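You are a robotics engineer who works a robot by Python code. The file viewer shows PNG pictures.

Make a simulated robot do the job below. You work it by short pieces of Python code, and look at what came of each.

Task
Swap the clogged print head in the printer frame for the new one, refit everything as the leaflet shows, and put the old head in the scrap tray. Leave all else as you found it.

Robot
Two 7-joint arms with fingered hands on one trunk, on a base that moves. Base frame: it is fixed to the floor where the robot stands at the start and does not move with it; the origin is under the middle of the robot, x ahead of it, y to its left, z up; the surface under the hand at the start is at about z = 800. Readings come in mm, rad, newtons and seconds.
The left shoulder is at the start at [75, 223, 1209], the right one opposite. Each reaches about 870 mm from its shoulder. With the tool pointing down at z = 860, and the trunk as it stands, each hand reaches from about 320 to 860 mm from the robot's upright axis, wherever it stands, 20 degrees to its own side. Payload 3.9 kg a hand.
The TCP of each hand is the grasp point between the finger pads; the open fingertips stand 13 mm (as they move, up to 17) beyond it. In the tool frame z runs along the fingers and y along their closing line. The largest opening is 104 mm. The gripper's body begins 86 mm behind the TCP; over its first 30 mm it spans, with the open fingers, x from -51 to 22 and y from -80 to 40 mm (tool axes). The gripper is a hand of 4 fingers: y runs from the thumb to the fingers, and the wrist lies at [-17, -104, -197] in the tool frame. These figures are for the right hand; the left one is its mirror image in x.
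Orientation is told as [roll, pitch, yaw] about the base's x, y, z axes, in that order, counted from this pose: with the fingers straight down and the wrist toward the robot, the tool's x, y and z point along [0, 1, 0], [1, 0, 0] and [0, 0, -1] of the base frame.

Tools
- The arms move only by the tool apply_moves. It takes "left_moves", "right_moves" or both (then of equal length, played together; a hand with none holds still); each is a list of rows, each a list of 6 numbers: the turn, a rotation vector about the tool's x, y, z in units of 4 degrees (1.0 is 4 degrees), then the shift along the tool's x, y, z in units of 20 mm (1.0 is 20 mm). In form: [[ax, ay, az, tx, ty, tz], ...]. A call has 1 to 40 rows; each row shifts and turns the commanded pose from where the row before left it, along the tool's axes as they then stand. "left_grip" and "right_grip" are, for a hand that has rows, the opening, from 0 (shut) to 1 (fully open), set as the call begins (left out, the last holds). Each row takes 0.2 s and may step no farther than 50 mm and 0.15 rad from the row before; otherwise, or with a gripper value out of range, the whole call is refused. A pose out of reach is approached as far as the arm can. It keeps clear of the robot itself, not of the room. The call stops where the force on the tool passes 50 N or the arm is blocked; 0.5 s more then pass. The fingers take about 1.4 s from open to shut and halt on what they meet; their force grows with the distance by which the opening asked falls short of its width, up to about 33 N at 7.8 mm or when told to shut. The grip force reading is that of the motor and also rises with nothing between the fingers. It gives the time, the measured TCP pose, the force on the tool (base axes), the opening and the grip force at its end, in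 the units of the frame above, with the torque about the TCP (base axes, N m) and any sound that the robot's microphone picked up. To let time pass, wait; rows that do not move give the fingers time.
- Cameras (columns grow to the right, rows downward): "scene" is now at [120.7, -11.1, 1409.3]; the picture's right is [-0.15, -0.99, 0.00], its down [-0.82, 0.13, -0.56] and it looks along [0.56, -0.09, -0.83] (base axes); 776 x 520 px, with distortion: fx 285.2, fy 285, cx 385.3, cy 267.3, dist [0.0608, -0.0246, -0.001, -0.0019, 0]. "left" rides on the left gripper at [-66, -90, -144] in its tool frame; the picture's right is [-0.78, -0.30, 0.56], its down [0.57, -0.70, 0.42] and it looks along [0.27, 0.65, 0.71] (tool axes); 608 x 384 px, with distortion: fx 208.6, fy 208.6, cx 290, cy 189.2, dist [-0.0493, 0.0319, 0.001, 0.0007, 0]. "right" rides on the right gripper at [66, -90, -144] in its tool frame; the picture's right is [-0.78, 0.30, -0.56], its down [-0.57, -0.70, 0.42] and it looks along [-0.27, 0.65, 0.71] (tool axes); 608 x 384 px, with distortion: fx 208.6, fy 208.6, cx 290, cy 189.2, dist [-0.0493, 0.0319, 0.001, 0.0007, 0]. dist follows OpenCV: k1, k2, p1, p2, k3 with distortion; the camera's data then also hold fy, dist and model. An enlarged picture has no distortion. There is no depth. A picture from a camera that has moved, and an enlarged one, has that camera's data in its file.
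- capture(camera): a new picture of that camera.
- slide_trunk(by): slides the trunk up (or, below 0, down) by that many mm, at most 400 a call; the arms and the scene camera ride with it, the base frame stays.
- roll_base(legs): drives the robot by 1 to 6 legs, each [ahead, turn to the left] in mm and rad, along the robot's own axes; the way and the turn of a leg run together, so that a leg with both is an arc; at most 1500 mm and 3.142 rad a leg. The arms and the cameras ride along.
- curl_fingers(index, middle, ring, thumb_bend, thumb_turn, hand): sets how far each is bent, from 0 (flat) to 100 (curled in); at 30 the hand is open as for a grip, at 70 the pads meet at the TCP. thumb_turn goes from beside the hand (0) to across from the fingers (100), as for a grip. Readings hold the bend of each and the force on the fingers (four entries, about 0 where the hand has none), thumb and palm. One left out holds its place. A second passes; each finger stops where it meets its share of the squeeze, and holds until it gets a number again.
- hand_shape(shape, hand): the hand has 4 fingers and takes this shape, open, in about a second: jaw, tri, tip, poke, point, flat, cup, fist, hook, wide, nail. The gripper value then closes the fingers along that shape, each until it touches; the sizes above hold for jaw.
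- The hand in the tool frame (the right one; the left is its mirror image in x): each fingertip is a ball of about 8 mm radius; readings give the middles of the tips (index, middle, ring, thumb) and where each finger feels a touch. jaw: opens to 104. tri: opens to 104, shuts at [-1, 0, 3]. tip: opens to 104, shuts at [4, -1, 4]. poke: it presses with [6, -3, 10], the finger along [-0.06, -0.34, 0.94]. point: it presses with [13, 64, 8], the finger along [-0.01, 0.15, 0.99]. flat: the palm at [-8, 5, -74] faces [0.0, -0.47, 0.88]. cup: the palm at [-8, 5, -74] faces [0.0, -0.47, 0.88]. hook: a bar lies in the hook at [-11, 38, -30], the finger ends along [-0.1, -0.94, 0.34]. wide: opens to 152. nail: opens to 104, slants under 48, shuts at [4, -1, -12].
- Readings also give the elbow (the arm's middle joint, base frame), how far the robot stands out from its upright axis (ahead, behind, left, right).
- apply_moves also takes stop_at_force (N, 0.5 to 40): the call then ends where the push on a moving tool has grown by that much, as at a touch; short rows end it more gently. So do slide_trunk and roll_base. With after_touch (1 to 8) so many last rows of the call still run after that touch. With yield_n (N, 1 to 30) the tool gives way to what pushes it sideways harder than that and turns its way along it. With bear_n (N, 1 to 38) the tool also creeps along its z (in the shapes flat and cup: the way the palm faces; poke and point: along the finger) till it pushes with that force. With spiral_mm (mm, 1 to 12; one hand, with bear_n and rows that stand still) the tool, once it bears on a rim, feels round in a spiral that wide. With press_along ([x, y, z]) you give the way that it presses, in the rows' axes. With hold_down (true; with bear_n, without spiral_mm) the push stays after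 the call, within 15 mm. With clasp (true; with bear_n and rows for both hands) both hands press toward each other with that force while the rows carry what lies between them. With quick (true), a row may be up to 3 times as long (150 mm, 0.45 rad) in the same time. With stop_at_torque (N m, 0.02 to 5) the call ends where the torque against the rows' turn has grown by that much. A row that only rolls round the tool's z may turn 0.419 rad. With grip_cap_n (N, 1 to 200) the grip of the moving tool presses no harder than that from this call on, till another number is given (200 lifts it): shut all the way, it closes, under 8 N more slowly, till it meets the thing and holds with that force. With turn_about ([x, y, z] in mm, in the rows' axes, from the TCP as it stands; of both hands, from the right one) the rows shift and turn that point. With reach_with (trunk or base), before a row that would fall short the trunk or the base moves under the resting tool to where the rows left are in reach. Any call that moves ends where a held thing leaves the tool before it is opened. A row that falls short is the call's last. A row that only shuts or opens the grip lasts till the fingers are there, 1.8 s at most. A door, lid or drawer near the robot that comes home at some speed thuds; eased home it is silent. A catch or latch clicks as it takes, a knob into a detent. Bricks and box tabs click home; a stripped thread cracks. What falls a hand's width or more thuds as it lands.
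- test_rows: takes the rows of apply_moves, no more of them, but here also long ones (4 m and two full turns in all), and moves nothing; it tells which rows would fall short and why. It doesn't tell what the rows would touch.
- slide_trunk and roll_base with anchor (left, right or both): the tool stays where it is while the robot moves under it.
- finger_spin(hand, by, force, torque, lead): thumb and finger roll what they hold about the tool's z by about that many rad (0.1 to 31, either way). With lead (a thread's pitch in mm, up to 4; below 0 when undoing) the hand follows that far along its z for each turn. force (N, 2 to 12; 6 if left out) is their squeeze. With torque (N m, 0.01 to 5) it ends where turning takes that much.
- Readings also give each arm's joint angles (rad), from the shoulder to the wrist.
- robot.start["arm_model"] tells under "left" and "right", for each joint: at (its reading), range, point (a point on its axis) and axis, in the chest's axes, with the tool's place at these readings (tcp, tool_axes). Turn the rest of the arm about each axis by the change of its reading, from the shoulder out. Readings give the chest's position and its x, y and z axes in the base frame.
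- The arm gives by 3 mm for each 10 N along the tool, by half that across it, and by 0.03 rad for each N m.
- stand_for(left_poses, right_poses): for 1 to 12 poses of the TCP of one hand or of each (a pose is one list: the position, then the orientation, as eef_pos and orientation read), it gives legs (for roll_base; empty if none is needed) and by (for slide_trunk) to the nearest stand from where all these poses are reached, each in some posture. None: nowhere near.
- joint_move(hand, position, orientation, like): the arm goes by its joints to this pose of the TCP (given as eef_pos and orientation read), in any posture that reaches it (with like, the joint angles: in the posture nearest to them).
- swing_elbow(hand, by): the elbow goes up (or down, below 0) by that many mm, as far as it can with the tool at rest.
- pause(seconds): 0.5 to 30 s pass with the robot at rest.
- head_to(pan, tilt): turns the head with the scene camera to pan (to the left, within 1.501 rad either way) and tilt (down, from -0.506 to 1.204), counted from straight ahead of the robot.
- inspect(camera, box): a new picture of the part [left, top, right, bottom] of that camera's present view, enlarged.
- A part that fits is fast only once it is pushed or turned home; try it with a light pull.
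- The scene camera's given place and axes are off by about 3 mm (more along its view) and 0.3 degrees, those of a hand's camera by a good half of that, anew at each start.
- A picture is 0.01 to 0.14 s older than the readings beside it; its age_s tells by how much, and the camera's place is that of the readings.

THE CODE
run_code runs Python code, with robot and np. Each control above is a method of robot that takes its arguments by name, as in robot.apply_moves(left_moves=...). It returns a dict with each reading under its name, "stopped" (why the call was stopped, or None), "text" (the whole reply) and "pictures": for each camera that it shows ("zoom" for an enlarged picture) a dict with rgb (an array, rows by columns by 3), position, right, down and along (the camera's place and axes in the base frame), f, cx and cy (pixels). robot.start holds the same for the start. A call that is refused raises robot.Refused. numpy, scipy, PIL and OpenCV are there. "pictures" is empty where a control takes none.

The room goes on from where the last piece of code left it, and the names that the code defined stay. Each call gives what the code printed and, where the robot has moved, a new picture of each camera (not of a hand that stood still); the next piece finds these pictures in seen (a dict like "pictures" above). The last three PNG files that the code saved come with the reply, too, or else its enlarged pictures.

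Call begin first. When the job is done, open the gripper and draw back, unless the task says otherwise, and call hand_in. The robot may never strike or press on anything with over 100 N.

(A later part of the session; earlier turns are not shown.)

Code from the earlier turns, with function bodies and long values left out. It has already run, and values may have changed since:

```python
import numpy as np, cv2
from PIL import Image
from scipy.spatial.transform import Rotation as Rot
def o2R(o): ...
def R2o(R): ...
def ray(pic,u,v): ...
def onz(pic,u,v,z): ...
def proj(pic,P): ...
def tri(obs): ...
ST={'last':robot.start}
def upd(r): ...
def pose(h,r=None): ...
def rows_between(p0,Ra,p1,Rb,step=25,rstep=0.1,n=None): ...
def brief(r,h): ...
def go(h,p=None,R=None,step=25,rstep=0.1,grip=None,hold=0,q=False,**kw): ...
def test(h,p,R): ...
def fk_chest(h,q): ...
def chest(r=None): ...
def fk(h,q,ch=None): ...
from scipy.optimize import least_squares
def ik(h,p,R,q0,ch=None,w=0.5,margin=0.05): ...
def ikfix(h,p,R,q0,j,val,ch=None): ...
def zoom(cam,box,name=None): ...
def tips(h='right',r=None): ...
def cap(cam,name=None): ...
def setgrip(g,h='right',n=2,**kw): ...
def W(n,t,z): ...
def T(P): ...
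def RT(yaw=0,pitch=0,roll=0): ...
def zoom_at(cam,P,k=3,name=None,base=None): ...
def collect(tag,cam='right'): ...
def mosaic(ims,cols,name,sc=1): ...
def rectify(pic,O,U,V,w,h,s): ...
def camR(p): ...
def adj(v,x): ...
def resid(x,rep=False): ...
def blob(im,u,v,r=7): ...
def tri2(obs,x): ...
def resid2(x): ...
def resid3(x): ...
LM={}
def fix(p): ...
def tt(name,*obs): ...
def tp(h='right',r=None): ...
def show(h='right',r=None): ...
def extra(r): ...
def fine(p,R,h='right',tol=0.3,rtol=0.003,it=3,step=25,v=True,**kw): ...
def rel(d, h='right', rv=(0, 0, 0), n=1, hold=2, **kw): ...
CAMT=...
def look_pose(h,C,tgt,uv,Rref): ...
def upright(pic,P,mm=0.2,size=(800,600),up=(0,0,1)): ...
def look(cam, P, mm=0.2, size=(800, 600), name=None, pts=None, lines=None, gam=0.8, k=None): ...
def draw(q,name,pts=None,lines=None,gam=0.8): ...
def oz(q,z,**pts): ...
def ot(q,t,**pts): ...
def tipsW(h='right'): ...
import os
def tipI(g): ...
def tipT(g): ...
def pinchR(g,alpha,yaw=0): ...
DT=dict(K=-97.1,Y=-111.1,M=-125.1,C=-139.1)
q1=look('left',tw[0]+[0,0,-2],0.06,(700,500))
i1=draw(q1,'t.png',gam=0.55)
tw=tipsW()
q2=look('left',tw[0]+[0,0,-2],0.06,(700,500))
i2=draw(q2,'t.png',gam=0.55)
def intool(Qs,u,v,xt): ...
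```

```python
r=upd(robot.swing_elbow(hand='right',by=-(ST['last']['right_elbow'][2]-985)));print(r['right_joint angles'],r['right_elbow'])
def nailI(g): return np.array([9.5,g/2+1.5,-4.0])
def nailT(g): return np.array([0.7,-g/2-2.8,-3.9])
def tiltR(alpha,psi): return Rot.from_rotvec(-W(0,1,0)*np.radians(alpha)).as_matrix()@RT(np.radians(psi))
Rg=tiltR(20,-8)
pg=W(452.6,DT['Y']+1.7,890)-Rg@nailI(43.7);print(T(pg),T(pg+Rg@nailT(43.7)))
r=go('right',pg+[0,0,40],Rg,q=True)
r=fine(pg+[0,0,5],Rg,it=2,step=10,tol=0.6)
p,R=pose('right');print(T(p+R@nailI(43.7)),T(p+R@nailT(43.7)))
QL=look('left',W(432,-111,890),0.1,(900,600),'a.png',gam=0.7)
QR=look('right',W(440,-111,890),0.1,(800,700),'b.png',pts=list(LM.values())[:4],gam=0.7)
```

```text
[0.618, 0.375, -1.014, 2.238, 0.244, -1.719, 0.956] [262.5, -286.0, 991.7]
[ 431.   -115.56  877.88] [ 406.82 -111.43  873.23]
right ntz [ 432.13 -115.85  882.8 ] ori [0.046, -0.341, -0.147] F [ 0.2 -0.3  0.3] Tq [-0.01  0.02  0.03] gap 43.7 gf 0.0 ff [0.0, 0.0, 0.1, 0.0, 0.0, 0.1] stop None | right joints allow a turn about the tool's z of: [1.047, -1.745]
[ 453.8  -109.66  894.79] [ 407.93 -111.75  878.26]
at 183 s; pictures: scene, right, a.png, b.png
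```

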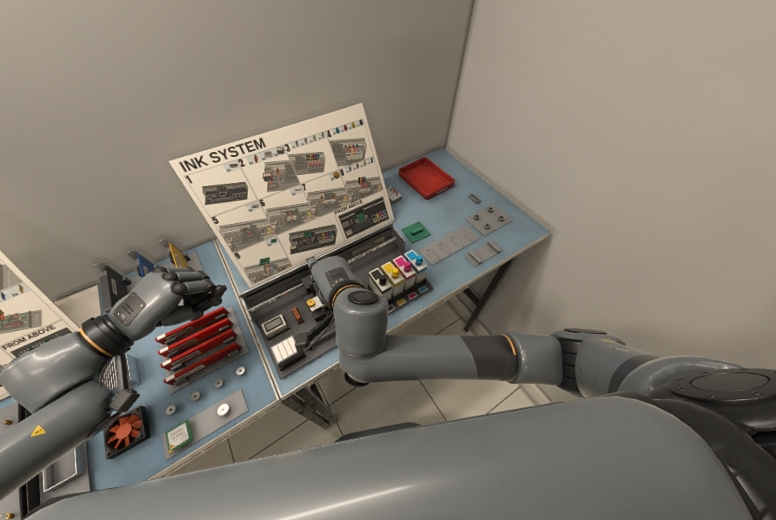

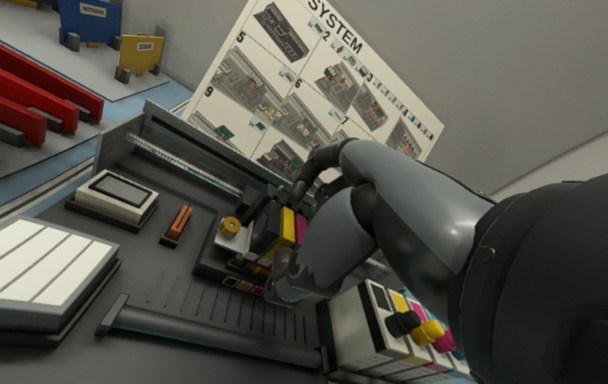

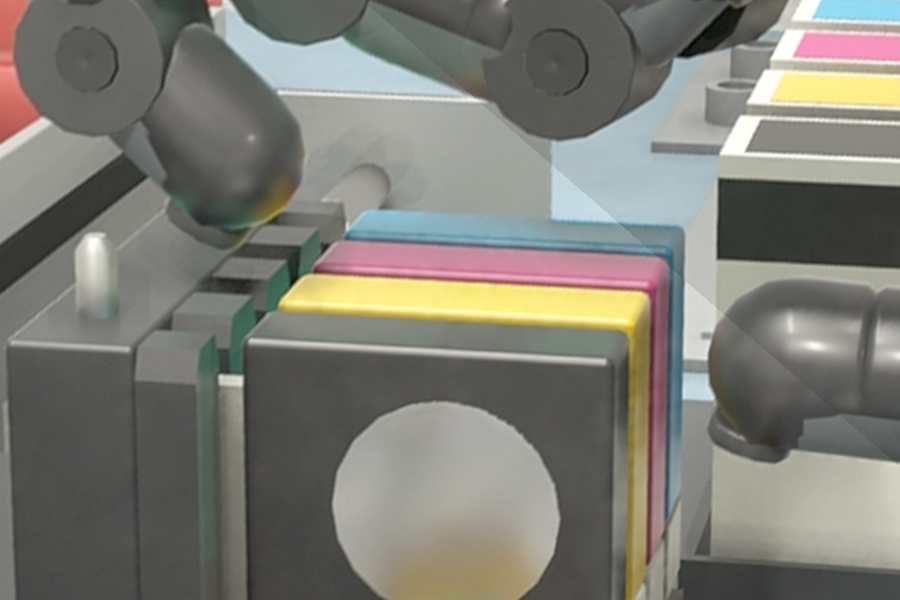

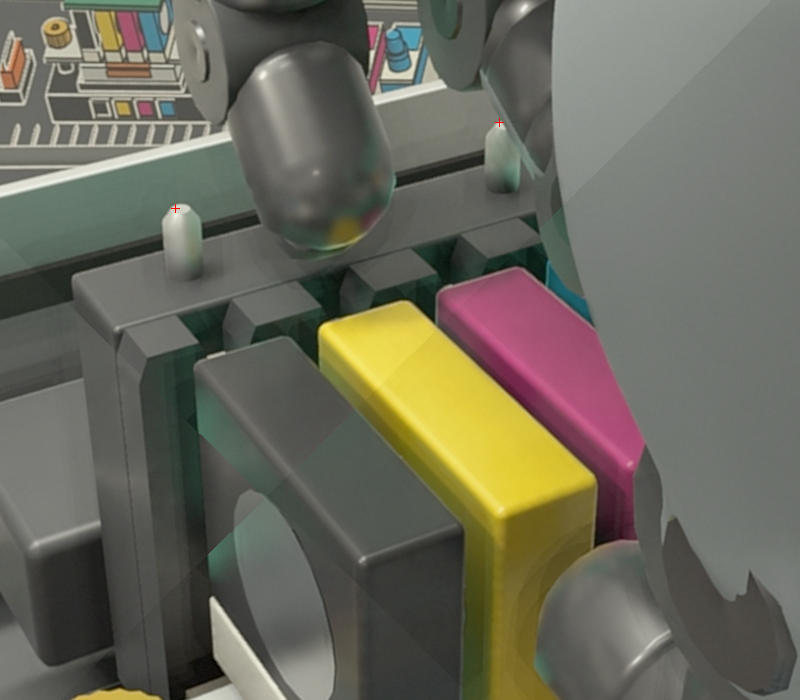

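```python
r=rel((-0.5,0,-9),n=9,hold=0,stop_at_force=3);show()
p,R=pose('right');print(T(p+R@nailI(43.7)),T(p+R@nailT(43.7)))
r=setgrip(0.0,n=8,grip_cap_n=8);show();print(tips(),T(tipsW()[[0,3]]))
QL=look('left',W(432,-111,890),0.08,(900,600),'a.png',gam=0.7)
QR=look('right',W(440,-111,890),0.1,(800,700),'b.png',pts=list(LM.values())[:4],gam=0.7)
```

```text
right ntz [ 430.91 -114.67  875.6 ] ori [0.05, -0.348, -0.147] F [-0.63  0.06  0.4 ] Tq [ 0.   -0.04  0.03] gap 44.8 gf 0.0 ff [0.7, 0.0, 0.0, 0.1, 0.1, 0.0] stop stopped in row 9 (right hand): the force on the tool changed by as much as was asked; the commanded pose now lies on the row's line, as far along as the tool got | right joints allow a turn about the tool's z of: [1.047, -1.745] / stopped in row 9 (right hand): the force on the tool changed by as much as was asked; the commanded pose now lies on the row's line, as far along as the tool got
[ 452.47 -108.47  887.76] [ 406.73 -110.58  870.89]
right ntz [ 431.24 -115.14  876.  ] ori [0.048, -0.345, -0.148] F [0.83 1.16 2.5 ] Tq [ 0.02  0.   -0.01] gap 33.6 gf 8.6 ff [7.7, 0.0, 0.0, 0.0, 5.1, 0.0] stop None | right joints allow a turn about the tool's z of: [1.047, -1.745]
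[[  8.8  25.  -12.5]
 [-11.   -1.9 -57.5]
 [-29.9  -5.8 -63.8]
 [  1.5 -22.7 -12.8]] [[ 451.4  -109.87  896.6 ]
 [ 405.95 -110.48  880.42]]
at 188 s; pictures: scene, right, a.png, b.png
```

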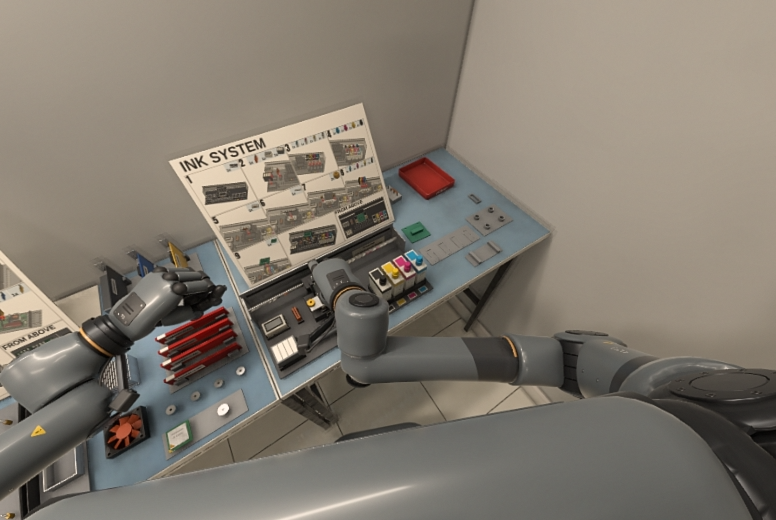

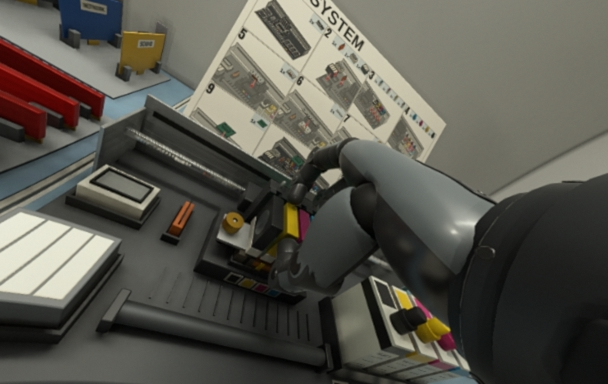

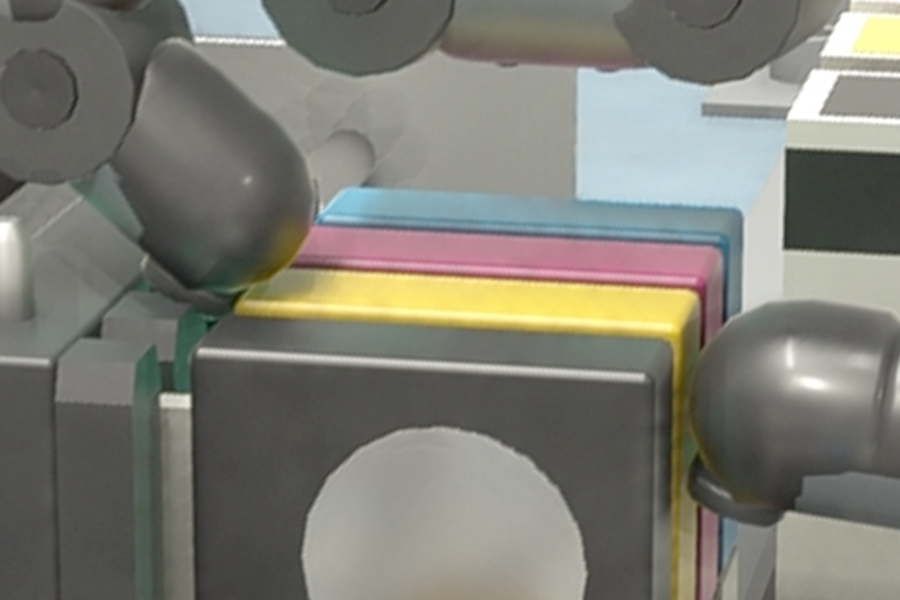

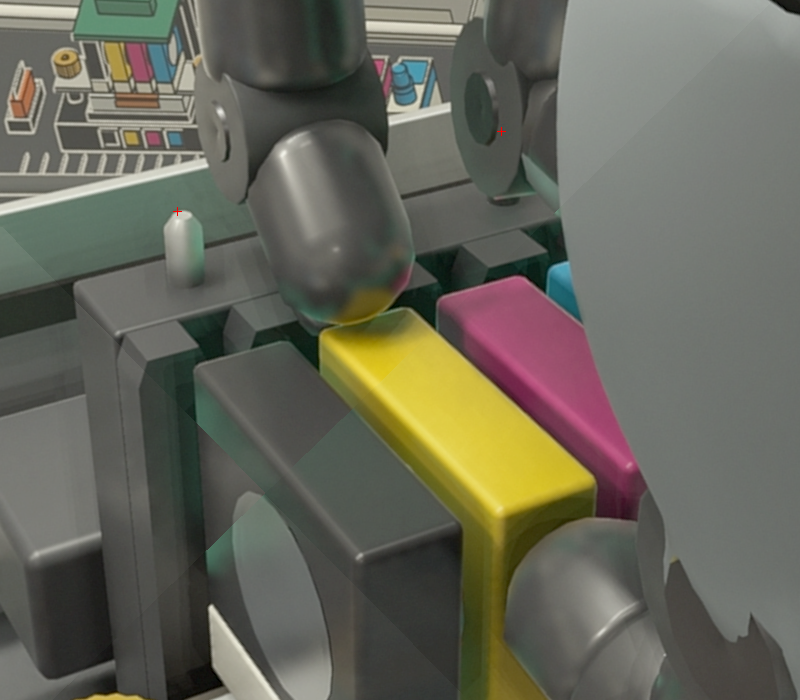

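```python
r=setgrip(0.0,n=4,grip_cap_n=16);show();print(tips())
for i in range(4):
    r=rel((0,0,2),n=2,hold=1);show()
    if 'pop' in r['text'] or r['right_finger_gap']<31: break
QL=look('left',W(432,-111,890),0.1,(900,600),'a.png',gam=0.7)
```

```text
right ntz [ 431.19 -115.01  876.  ] ori [0.047, -0.345, -0.147] F [0.86 1.48 2.9 ] Tq [ 0.03 -0.05  0.01] gap 33.5 gf 15.8 ff [14.4, 0.1, 0.0, 0.0, 11.2, 0.0] stop None | right joints allow a turn about the tool's z of: [1.047, -1.745]
[[  8.8  25.  -12.5]
 [-11.   -1.9 -57.5]
 [-30.   -3.8 -63.9]
 [ -0.6 -22.9 -13.5]]
right ntz [ 429.12 -114.76  876.8 ] ori [0.046, -0.341, -0.148] F [ 0.55  0.52 -3.7 ] Tq [-0.01  0.    0.01] gap 32.9 gf 16.4 ff [13.1, 0.0, 0.0, 0.0, 11.6, 0.0] stop None | right joints allow a turn about the tool's z of: [1.047, -1.745]
right ntz [ 431.43 -114.46  876.9 ] ori [0.048, -0.341, -0.148] F [ 2.07  0.74 -5.8 ] Tq [-0.01  0.08 -0.01] gap 31.8 gf 16.4 ff [12.7, 0.0, 0.0, 0.0, 10.1, 0.0] stop None | right joints allow a turn about the tool's z of: [1.047, -1.745]
right ntz [ 430.89 -115.2   882.2 ] ori [0.05, -0.343, -0.147] F [ 0.31 -0.03  0.5 ] Tq [-0.01  0.04  0.01] gap 31.9 gf 16.2 ff [13.5, 0.0, 0.0, 0.1, 12.1, 0.0] stop None | right joints allow a turn about the tool's z of: [1.047, -1.745] / heard: pop
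at 193 s; pictures: scene, right, a.png
```

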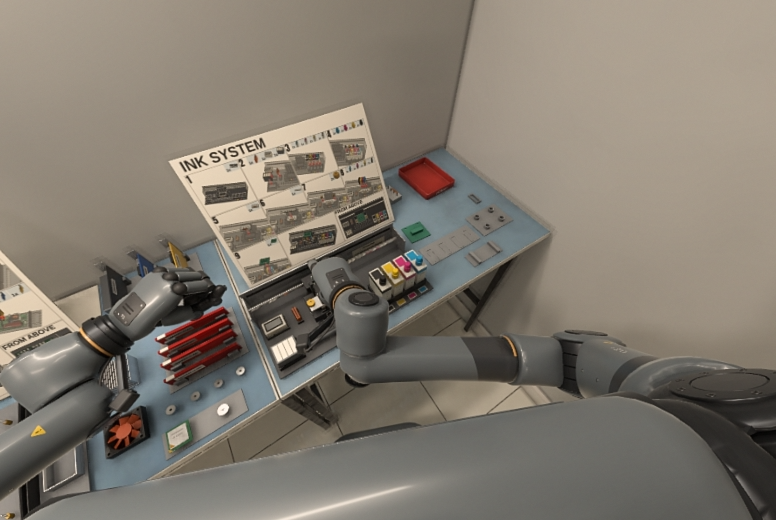

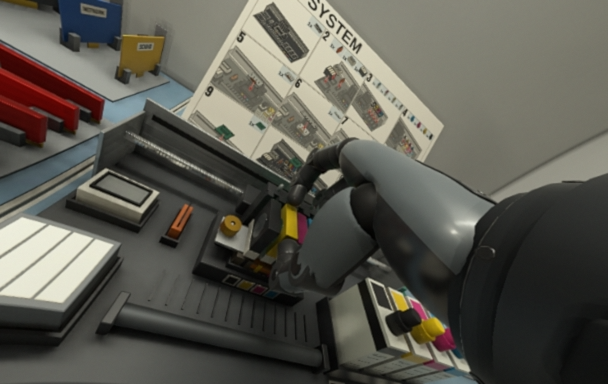

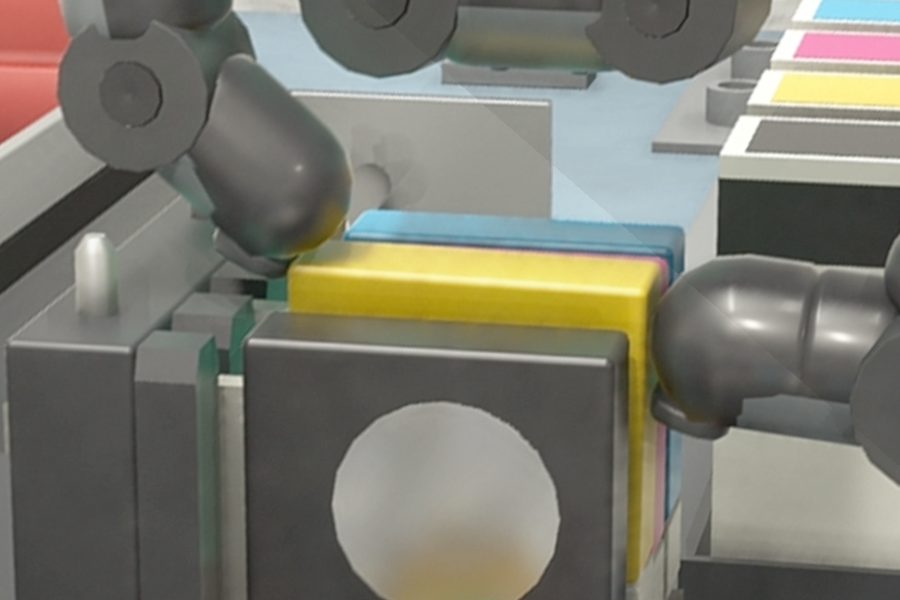

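```python
r=rel((0,0,12),n=6,hold=1,stop_at_force=6);show()
if not r['stopped'] and r['right_finger_gap']>29:
    r=rel((0,0,36),n=9,hold=2,stop_at_force=6);show()
p,R=pose('right');c=p+W(0,0,-6)
QL=look('left',c,0.12,(800,700),'a.png',gam=0.7)
QR=look('right',c,0.14,(800,700),'b.png',gam=0.7)
```

```text
right ntz [ 428.96 -115.13  894.2 ] ori [0.05, -0.343, -0.147] F [ 0.8   0.09 -0.7 ] Tq [-0.    0.02  0.01] gap 31.9 gf 16.0 ff [13.6, 0.1, 0.0, 0.0, 12.0, 0.0] stop None | right joints allow a turn about the tool's z of: [1.047, -1.571]
right ntz [ 428.72 -116.44  930.1 ] ori [0.05, -0.343, -0.149] F [-0.08 -0.18 -0.3 ] Tq [ 0.01 -0.04 -0.01] gap 31.9 gf 16.3 ff [13.4, 0.1, 0.0, 0.1, 12.0, 0.0] stop None | right joints allow a turn about the tool's z of: [1.047, -5.236]
at 197 s; pictures: scene, right, a.png, b.png
```

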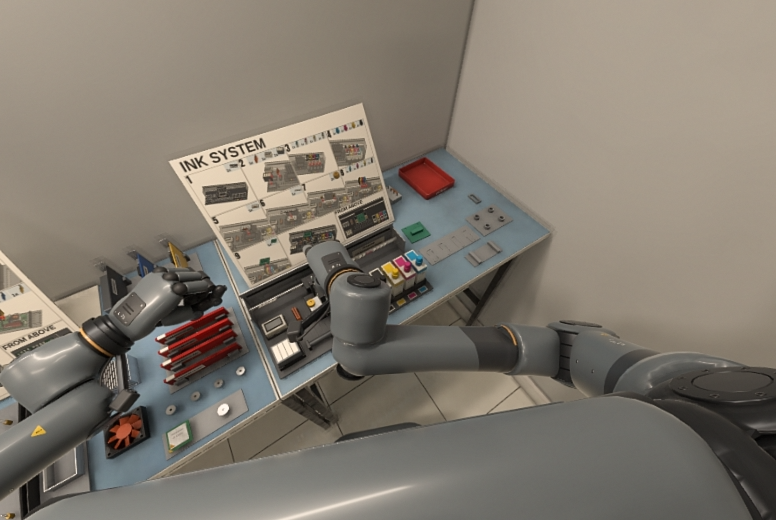

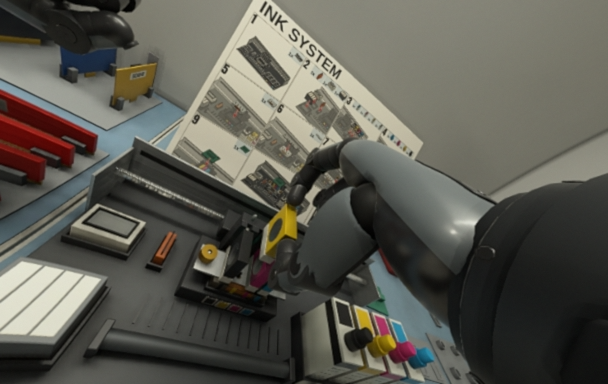

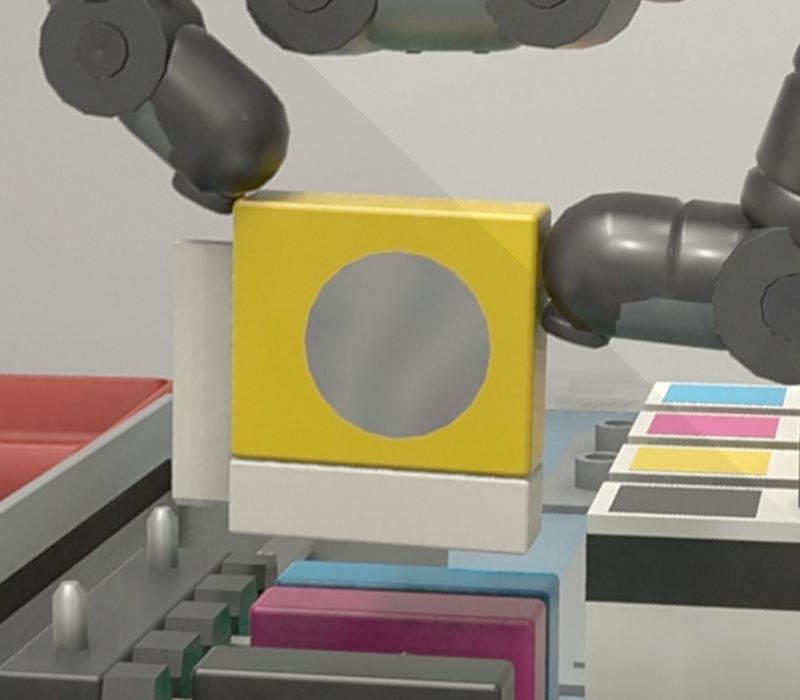

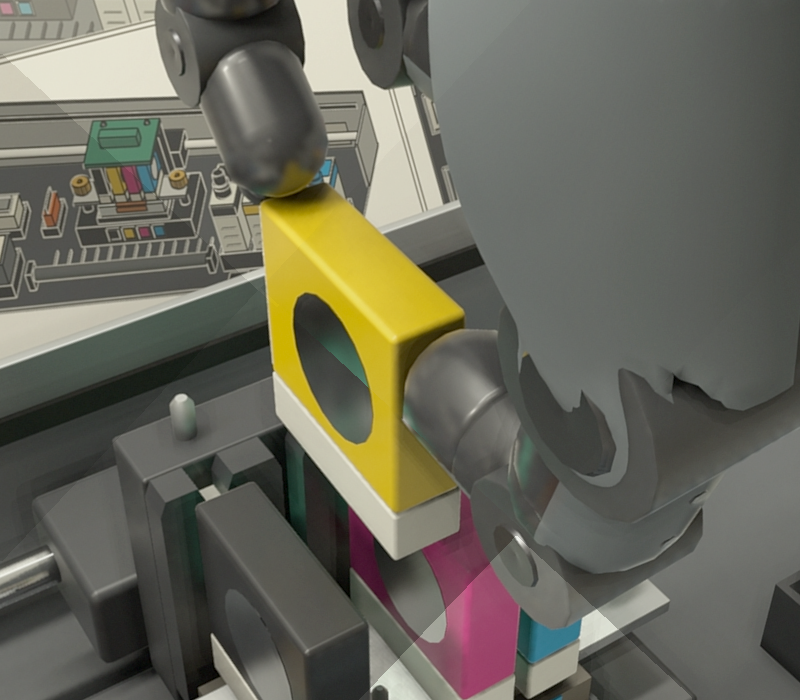

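```python
from scipy.ndimage import map_coordinates,gaussian_filter
_fix=fix
LOFF=W(0.9,0,-0.75)
def fix(p):
    if p.get('fixed'): return p
    if p['cam']=='left':
        p=dict(p);p['position']=p['position']+LOFF;p['fixed']=True;return p
    return _fix(p)
RW=np.array([W(1,0,0),W(0,1,0),W(0,0,1)]).T
def box_edges(lo,hi,trim=1.0):
    lo=np.array(lo,float);hi=np.array(hi,float);E=[]
    for ax in range(3):
        o=[a for a in range(3) if a!=ax]
        for s0 in(0,1):
            for s1 in(0,1):
                a=np.zeros(3);a[o[0]]=(lo,hi)[s0][o[0]];a[o[1]]=(lo,hi)[s1][o[1]];b=a.copy();a[ax]=lo[ax]+trim;b[ax]=hi[ax]-trim
                n0=np.zeros(3);n0[o[0]]=2*s0-1;n1=np.zeros(3);n1[o[1]]=2*s1-1
                E.append((a,b,n0,n1))
    return E
def pj(q,P):
    Q=np.atleast_2d(P)-q['position'];zz=Q@q['along'];return np.c_[Q@q['right']/zz*q['f']+q['cx'],Q@q['down']/zz*q['f']+q['cy']]
def vis(E,q,p,R,sil=False):
    out=[];c=R.T@(q['position']-p)
    for a,b,n0,n1 in E:
        v0=(c-a)@n0>0;v1=(c-a)@n1>0
        if (v0!=v1) or (v0 and v1 and not sil): out.append((a,b))
    return out
def fit_pts(obs,p,R,prior=(20,0.5),free=(1,1,1,1,1,1)):
    fr=np.array(free,float)
    def f(x):
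        x=x*fr;Rr=Rot.from_rotvec(RW@x[3:]).as_matrix()@R;pp=p+RW@x[:3];o=[]
        for q,X,uv in obs:
            P=pp+Rr@np.array(X,float);o+=list((pj(q,P)[0]-uv)*np.linalg.norm(P-q['position'])/q['f']/0.3)
        return np.r_[o,x[:3]/prior[0],x[3:]/prior[1]]
    s=least_squares(f,np.zeros(6),loss='soft_l1');x=s.x*fr
    print('pt rms mm',round(float(np.std(s.fun[:-6])*0.3),2))
    return p+RW@x[:3],Rot.from_rotvec(RW@x[3:]).as_matrix()@R
def fit_edges(qs,E,p,R,ranges=(1.5,0.8,0.5),prior=(3,0.1),free=(1,1,1,1,1,1),sil=False,thr=1.5,v=True):
    G=[gaussian_filter(255*(q['rgb']/255.)**0.7,(1.2,1.2,0)) for q in qs];p0,Rp=p.copy(),R.copy();fr=np.array(free,float);x=np.zeros(6)
    for rg in ranges:
        M=[]
        for q,g in zip(qs,G):
            sc=np.linalg.norm(p-q['position'])/q['f'];Xs=[];Us=[];Ns=[]
            for a,b in vis(E,q,p,R,sil):
                X=np.linspace(a,b,max(2,int(np.linalg.norm(b-a)/1.0)));uv=pj(q,p+X@R.T);d=uv[-1]-uv[0]
                if np.linalg.norm(d)<4: continue
                d/=np.linalg.norm(d);nr=np.array([-d[1],d[0]]);s=np.arange(-rg/sc,rg/sc+.01,0.5)
                for Xi,u in zip(X,uv):
                    if not(8<u[0]<g.shape[1]-8 and 8<u[1]<g.shape[0]-8): continue
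                    pts=u+s[:,None,None]*nr+np.array([-3,0,3])[None,:,None]*d
                    pr=np.stack([map_coordinates(g[...,c],[pts[...,1],pts[...,0]],order=1,mode='nearest').mean(1) for c in range(3)],1)
                    gr=np.linalg.norm(np.gradient(pr,axis=0),axis=1)*2;k=np.argmax(gr)
                    if gr[k]<thr or k in(0,len(s)-1): continue
                    Xs.append(Xi);Us.append(u+s[k]*nr);Ns.append(nr)
            if Xs: M.append((q,np.array(Xs),np.array(Us),np.array(Ns),sc))
        def f(x):
            x=x*fr;Rr=Rot.from_rotvec(RW@x[3:]).as_matrix()@Rp;pp=p0+RW@x[:3]
            return np.r_[np.concatenate([((pj(q,pp+X@Rr.T)-U_)*N_).sum(1)*sc/(rg/3) for q,X,U_,N_,sc in M]),x[:3]/prior[0]*3,x[3:]/prior[1]*3]
        s=least_squares(f,x,loss='cauchy');x=s.x*fr
        p,R=p0+RW@x[:3],Rot.from_rotvec(RW@x[3:]).as_matrix()@Rp
    if v: print('edge fit n',len(s.fun)-6,'median mm',round(float(np.median(abs(s.fun[:-6]))*rg/3),3))
    return p,R
def elines(E,q,p,R): return [[p+R@a,p+R@b] for a,b in vis(E,q,p,R)]
def desc(p,R): return 'ntz %s rot(deg) %s'%(T(p),np.degrees(Rot.from_matrix(RW.T@R).as_rotvec()))
def overlay(qs,E,p,R,name='a.png',gam=0.7,pts=None):
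    ims=[draw(q,name,pts=pts,lines=elines(E,q,p,R),gam=gam) for q in qs];h=max(i.shape[0] for i in ims)
    Image.fromarray(np.hstack([np.pad(i,((0,h-i.shape[0]),(0,0),(0,0))) for i in ims])).save(name)
ED=box_edges((-18,-5.5,0),(18,5.5,40),1.5)
QL['position']=QL['position']+LOFF
pd,Rd=fit_pts([(QL,(18,5.5,0),(229,531)),(QL,(-18,5.5,0),(527,552)),(QL,(18,5.5,40),(233,200)),(QL,(-18,5.5,40),(537,213)),(QR,(18,5.5,0),(276,414)),(QR,(-18,5.5,0),(396,560)),(QR,(18,5.5,40),(261,204)),(QR,(-18,5.5,40),(394,341)),(QR,(-18,-5.5,40),(465,319)),(QR,(-18,-5.5,0),(458,533))],W(430,-112,900),RW)
print(desc(pd,Rd))
pd,Rd=fit_edges([QL,QR],ED,pd,Rd);print(desc(pd,Rd))
overlay([QL,QR],ED,pd,Rd,pts=list(LM.values())[:4])
def inhand(pd,Rd,h='right'):
    p,R=pose(h);return R.T@(pd-p),R.T@Rd
def held(H,h='right'):
    p,R=pose(h);return p+R@H[0],R@H[1]
def tcp_for(H,pd,Rd):
    R=Rd@H[1].T;return pd-R@H[0],R
HY=inhand(pd,Rd)
```

```text
pt rms mm 0.36
ntz [ 430.37 -111.28  902.21] rot(deg) [-1.26 -1.55 -1.75]
edge fit n 373 median mm 0.128
ntz [ 430.64 -111.58  901.78] rot(deg) [-1.84 -2.09 -0.75]
at 197 s; pictures: a.png
```

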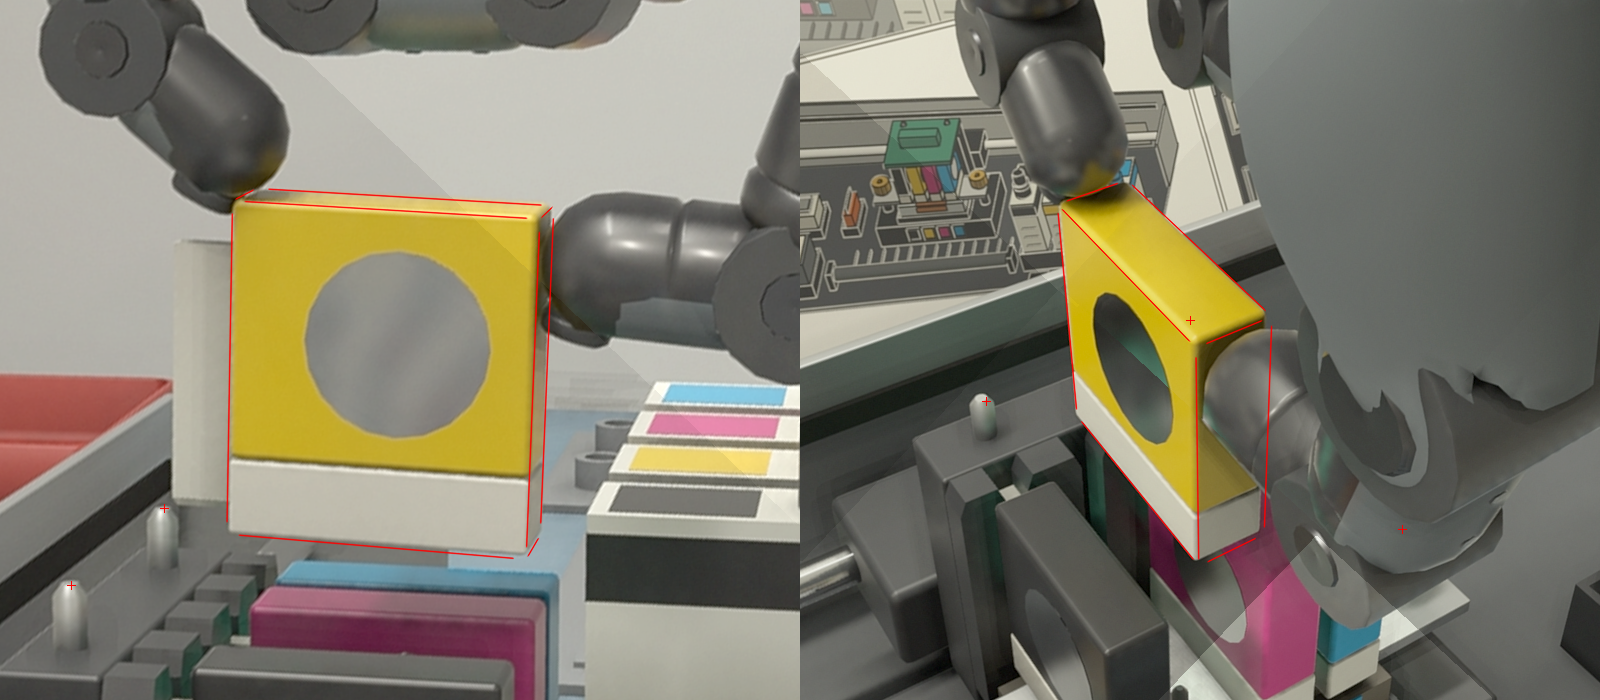

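```python
ED=box_edges((-17.8,-5.3,0),(17.8,5.3,39.5),1.5)
pd,Rd=fit_edges([QL,QR],ED,pd,Rd);print(desc(pd,Rd));HY=inhand(pd,Rd)
def path_rows(h,wps,step=25,rstep=0.1):
    p0,Ra=pose(h);rows=[]
    for p,R in wps: rows+=rows_between(p0,Ra,np.array(p,float),R,step,rstep);p0,Ra=np.array(p,float),R
    return rows
def path(wps,h='right',step=25,rstep=0.1,hold=2,dry=False,**kw):
    rows=path_rows(h,wps,step,rstep)
    assert len(rows)+hold<=40,len(rows)
    t=robot.test_rows(**{h+'_moves':rows})['text']
    if 'every row' not in t or dry: print(t);return None
    r=upd(robot.apply_moves(**{h+'_moves':rows+[[0]*6]*hold},**kw));show(h);return r
SLOT=dict(K=-405.5,Y=-447.9,M=-490.6,C=-532.5)
o,d=ray(QL,640,487);print('tank top',T(o+d*((-212-T(o)[1])/T(d)[1])))
wps=[tcp_for(HY,W(465,-130,925),RW),tcp_for(HY,W(465,-430,925),RW),tcp_for(HY,W(420.2,SLOT['Y'],830),RW)]
r=path(wps,dry=True)
```

```text
edge fit n 386 median mm 0.08
ntz [ 430.32 -111.04  902.4 ] rot(deg) [-1.3  -1.64 -0.71]
tank top [ 409.71 -212.    887.04]
every row is in reach
right fingertips at the last pose, as now bent (base frame): [[583.0, -235.0, 875.0], [552.0, -268.0, 910.0], [554.0, -288.0, 914.0], [542.0, -255.0, 862.0]]
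at 197 s; pictures: scene
```

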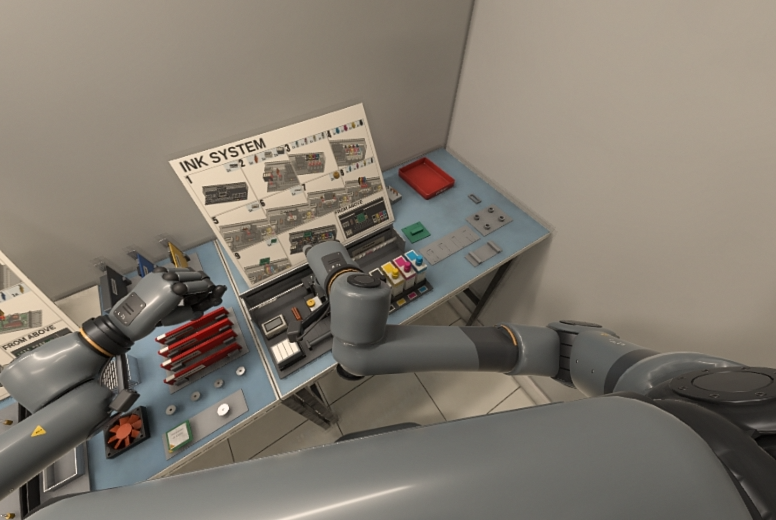

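```python
r=path(wps,step=22)
r=fine(*tcp_for(HY,W(420.2,SLOT['Y'],810),RW),it=1,step=10)
def slot_lines(t,n=420.2,z=804): return [[W(n+a*19.2,t+b*6.6,z) for a,b in[(1,1),(1,-1),(-1,-1),(-1,1),(1,1)]]]
QR=look('right',W(420,SLOT['Y'],818),0.12,(800,700))
pd,Rd=held(HY);print(desc(pd,Rd))
im=draw(QR,'a.png',lines=elines(ED,QR,pd,Rd)+slot_lines(SLOT['Y']))
QS=look('scene',W(420,SLOT['Y'],818),0.3,(500,400),'b.png',lines=slot_lines(SLOT['Y']))
```

```text
right ntz [ 419.45 -451.85  856.1 ] ori [0.07, -0.315, -0.143] F [0.27 0.87 0.3 ] Tq [-0.01 -0.01  0.  ] gap 31.9 gf 15.7 ff [12.8, 0.0, 0.0, 0.0, 11.6, 0.0] stop None | right joints allow a turn about the tool's z of: [2.443, -0.349]
right ntz [ 420.34 -455.83  838.7 ] ori [0.07, -0.315, -0.143] F [-0.04 -0.09 -0.9 ] Tq [ 0.03 -0.01  0.02] gap 31.9 gf 16.2 ff [13.8, 0.1, 0.0, 0.1, 12.8, 0.0] stop None | right joints allow a turn about the tool's z of: [2.618, -0.349]
ntz [ 421.18 -449.78  811.1 ] rot(deg) [ 0.01 -0.21 -0.  ]
at 202 s; pictures: scene, right, a.png, b.png
```

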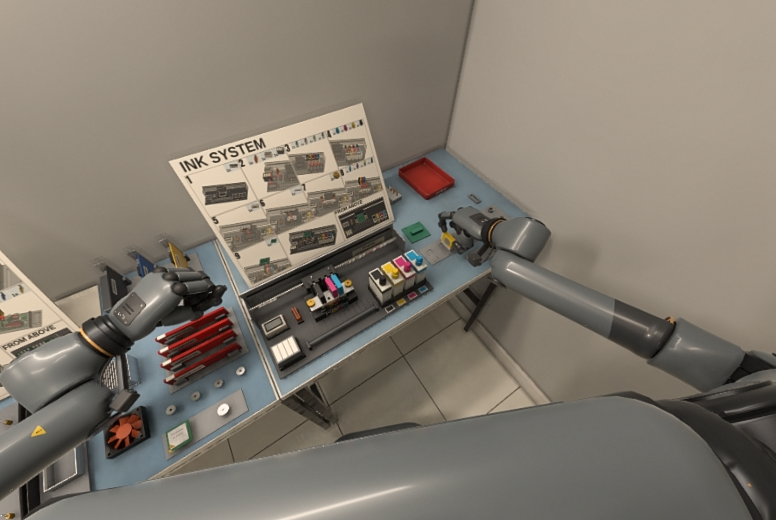

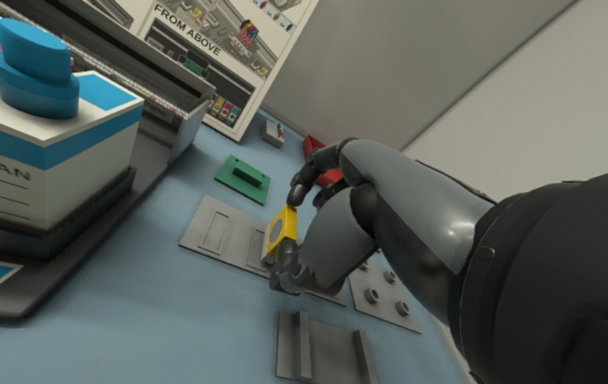

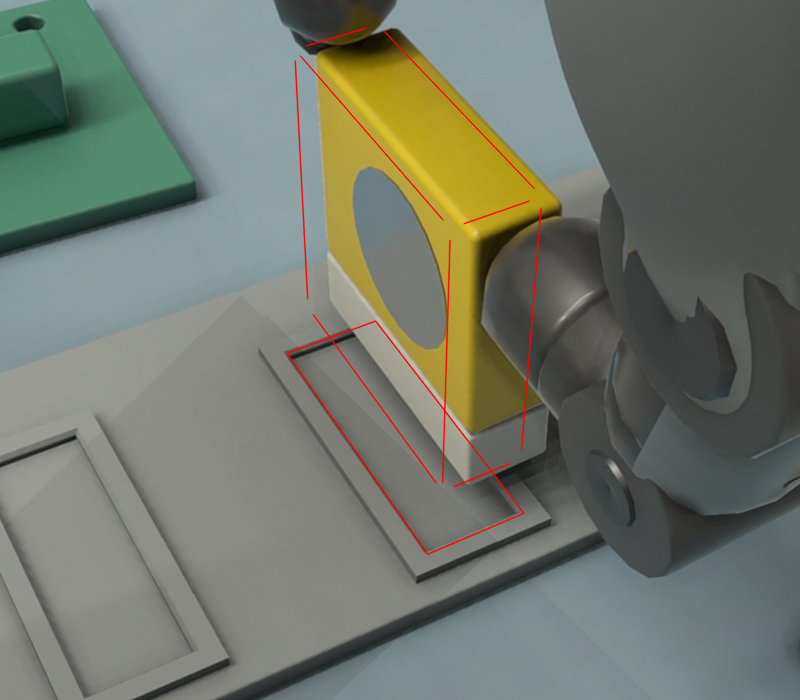

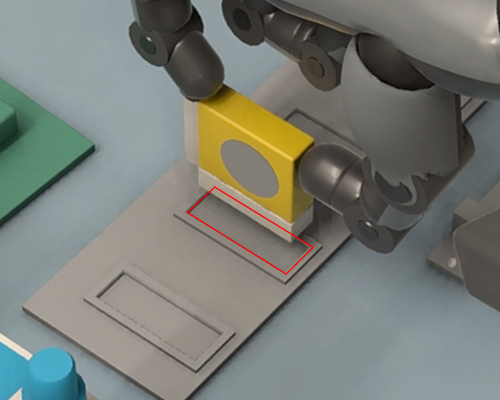

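```python
print(tips());print(pose('right')[0],QR['tcp'][0],QR['position'],pose('right')[0]+pose('right')[1]@CAMT['right'][0])
pd,Rd=fit_pts([(QR,(17.8,5.3,0),(331,300)),(QR,(-17.8,5.3,0),(469,484)),(QR,(17.8,5.3,39.5),(316,54)),(QR,(-17.8,5.3,39.5),(474,232)),(QR,(-17.8,-5.3,39.5),(563,207)),(QR,(-17.8,-5.3,0),(546,452)),(QR,(17.8,-5.3,39.5),(398,27)),(QS,(17.8,5.3,0),(200,186)),(QS,(-17.8,5.3,0),(293,242))],pd,Rd);print(desc(pd,Rd))
pd,Rd=fit_edges([QR,QS],ED,pd,Rd,ranges=(1,0.6));print(desc(pd,Rd));overlay([QR,QS],ED,pd,Rd)
H2=inhand(pd,Rd);print(HY[0],H2[0]);HY=H2
```

```text
[[  8.5  24.8 -11.4]
 [-11.   -1.9 -57.5]
 [-30.   -3.8 -63.9]
 [  0.2 -22.4 -13.2]]
[ 567.2 -250.5  838.7] [ 567.2 -250.5  838.7] [ 426.15 -231.97  951.29] [ 425.64 -231.41  951.78]
pt rms mm 0.21
ntz [ 422.25 -453.94  809.32] rot(deg) [-1.83 -1.35  0.5 ]
edge fit n 388 median mm 0.112
ntz [ 423.13 -454.25  808.48] rot(deg) [-2.03 -2.04  0.58]
[ 4.26 -8.58 26.6 ] [-0.11 -6.95 29.58]
at 202 s; pictures: a.png
```

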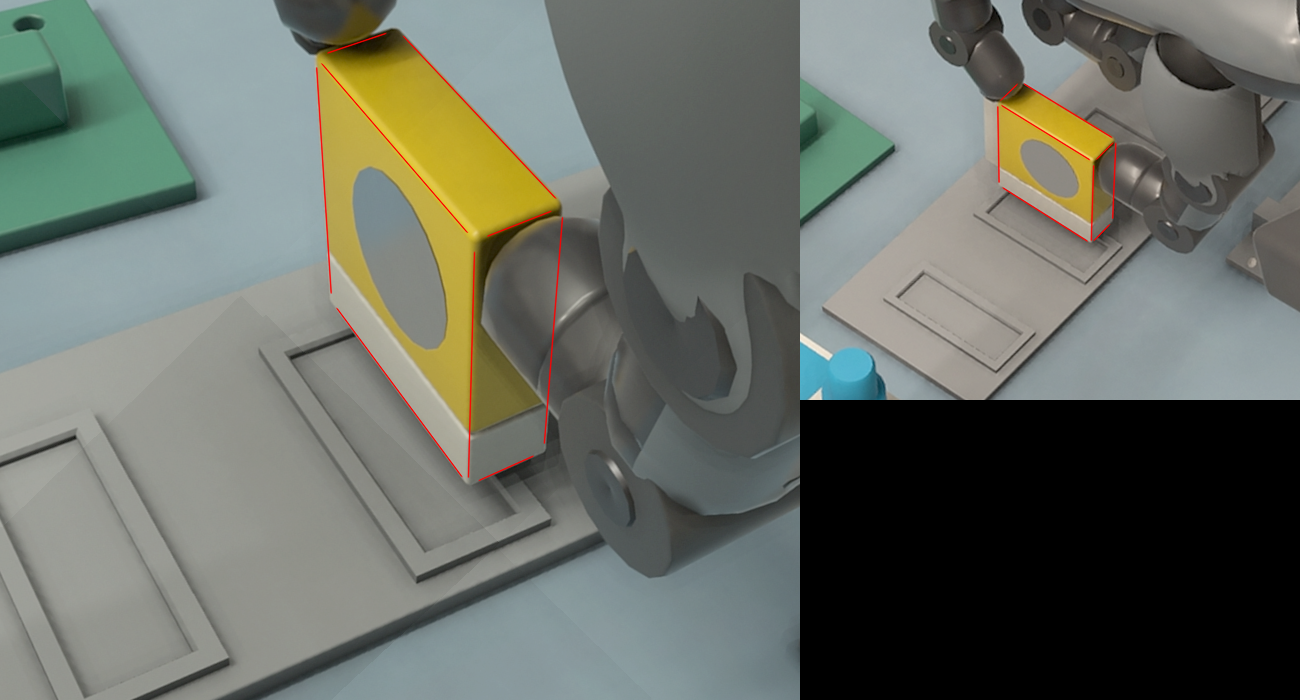

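```python
r=upd(robot.pause(seconds=0.5));show()
QR=look('right',pose('right')[0]+[0,0,-5],0.14,(800,700))
tw=tipsW();draw(QR,'a.png',pts=[tw[0],tw[3],pose('right')[0]],lines=elines(ED,QR,*held(HY)));print(desc(*held(HY)))
```

```text
right ntz [ 420.24 -455.57  838.7 ] ori [0.07, -0.315, -0.143] F [ 0.28 -0.12  0.2 ] Tq [-0.01  0.    0.  ] gap 31.9 gf 16.4 ff [13.7, 0.1, 0.0, 0.0, 12.8, 0.1] stop None | 
ntz [ 423.03 -453.99  808.48] rot(deg) [-2.03 -2.04  0.58]
at 203 s; pictures: scene, a.png
```

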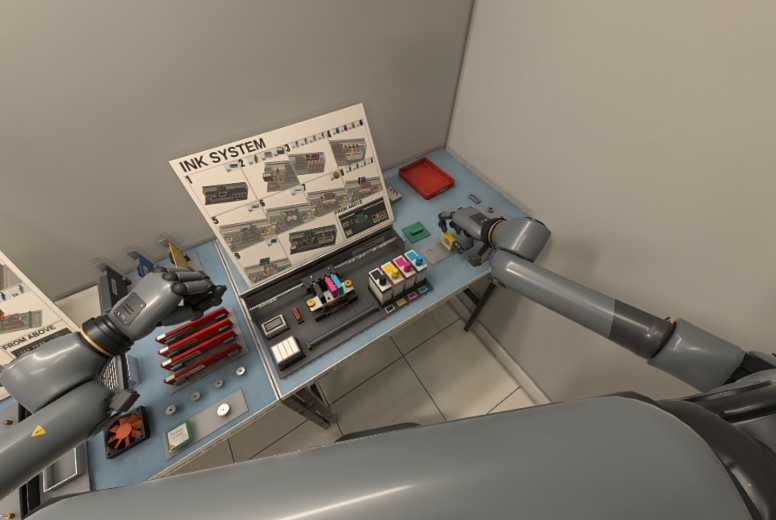

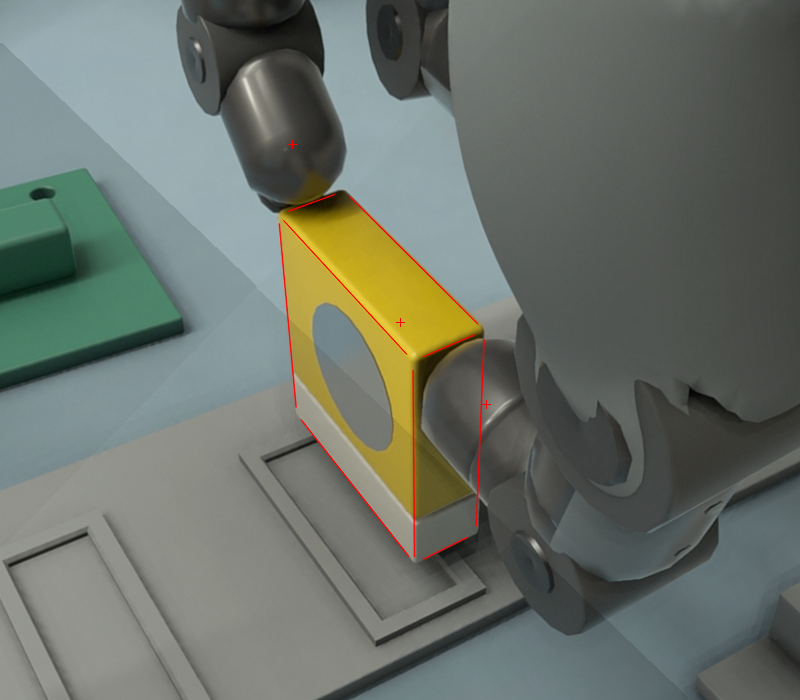

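```python
c=cap('right');p,R=pose('right');CT_R=(R.T@(c['position']-p),R.T@camR(c));print(CT_R)
def tcp_now():
    c=cap('right');R=camR(c)@CT_R[1].T;return c['position']-R@CT_R[0],R
def settle(t=0.5): return upd(robot.pause(seconds=t))
def servo(p,R,tol=0.5,it=4,step=10,v=True,h='right',**kw):
    for i in range(it):
        r=go(h,p,R,step=step,hold=1,q=True,**kw)
        if r['stopped']: show(h);return r
        r=settle();a,B=pose(h)
        if np.linalg.norm((a-p)[:2])<tol and abs((a-p)[2])<2*tol: break
    if v: print('servo it',i+1,'err',T(a-p),np.degrees(Rot.from_matrix(B@R.T).as_rotvec()))
    return r
r=servo(*tcp_for(HY,W(420.2,SLOT['Y'],807.5),RW));show()
QR=look('right',W(420,SLOT['Y'],818),0.12,(800,700));QS=look('scene',W(420,SLOT['Y'],818),0.25,(500,400))
pd,Rd=held(HY);print(desc(pd,Rd))
pd,Rd=fit_edges([QR,QS],ED,pd,Rd,ranges=(1,0.6));print(desc(pd,Rd));overlay([QR,QS],ED,pd,Rd)
```

```text
(array([  65.36,  -88.68, -143.42]), array([[-0.78, -0.57, -0.26],
       [ 0.3 , -0.7 ,  0.65],
       [-0.56,  0.42,  0.71]]))
servo it 4 err [-0.85 -1.29  0.58] [ 0.29 -0.25  0.02]
right ntz [ 417.62 -451.81  838.3 ] ori [0.105, -0.28, -0.163] F [ 0.04  0.85 -0.1 ] Tq [-0.    0.04 -0.04] gap 31.8 gf 16.2 ff [13.6, 0.0, 0.0, 0.1, 12.8, 0.0] stop None | 
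ntz [ 419.54 -449.1   808.09] rot(deg) [ 0.17 -0.35  0.02]
edge fit n 126 median mm 0.165
ntz [ 419.39 -449.47  808.25] rot(deg) [-1.77 -0.58 -0.18]
at 208 s; pictures: scene, right, a.png
```

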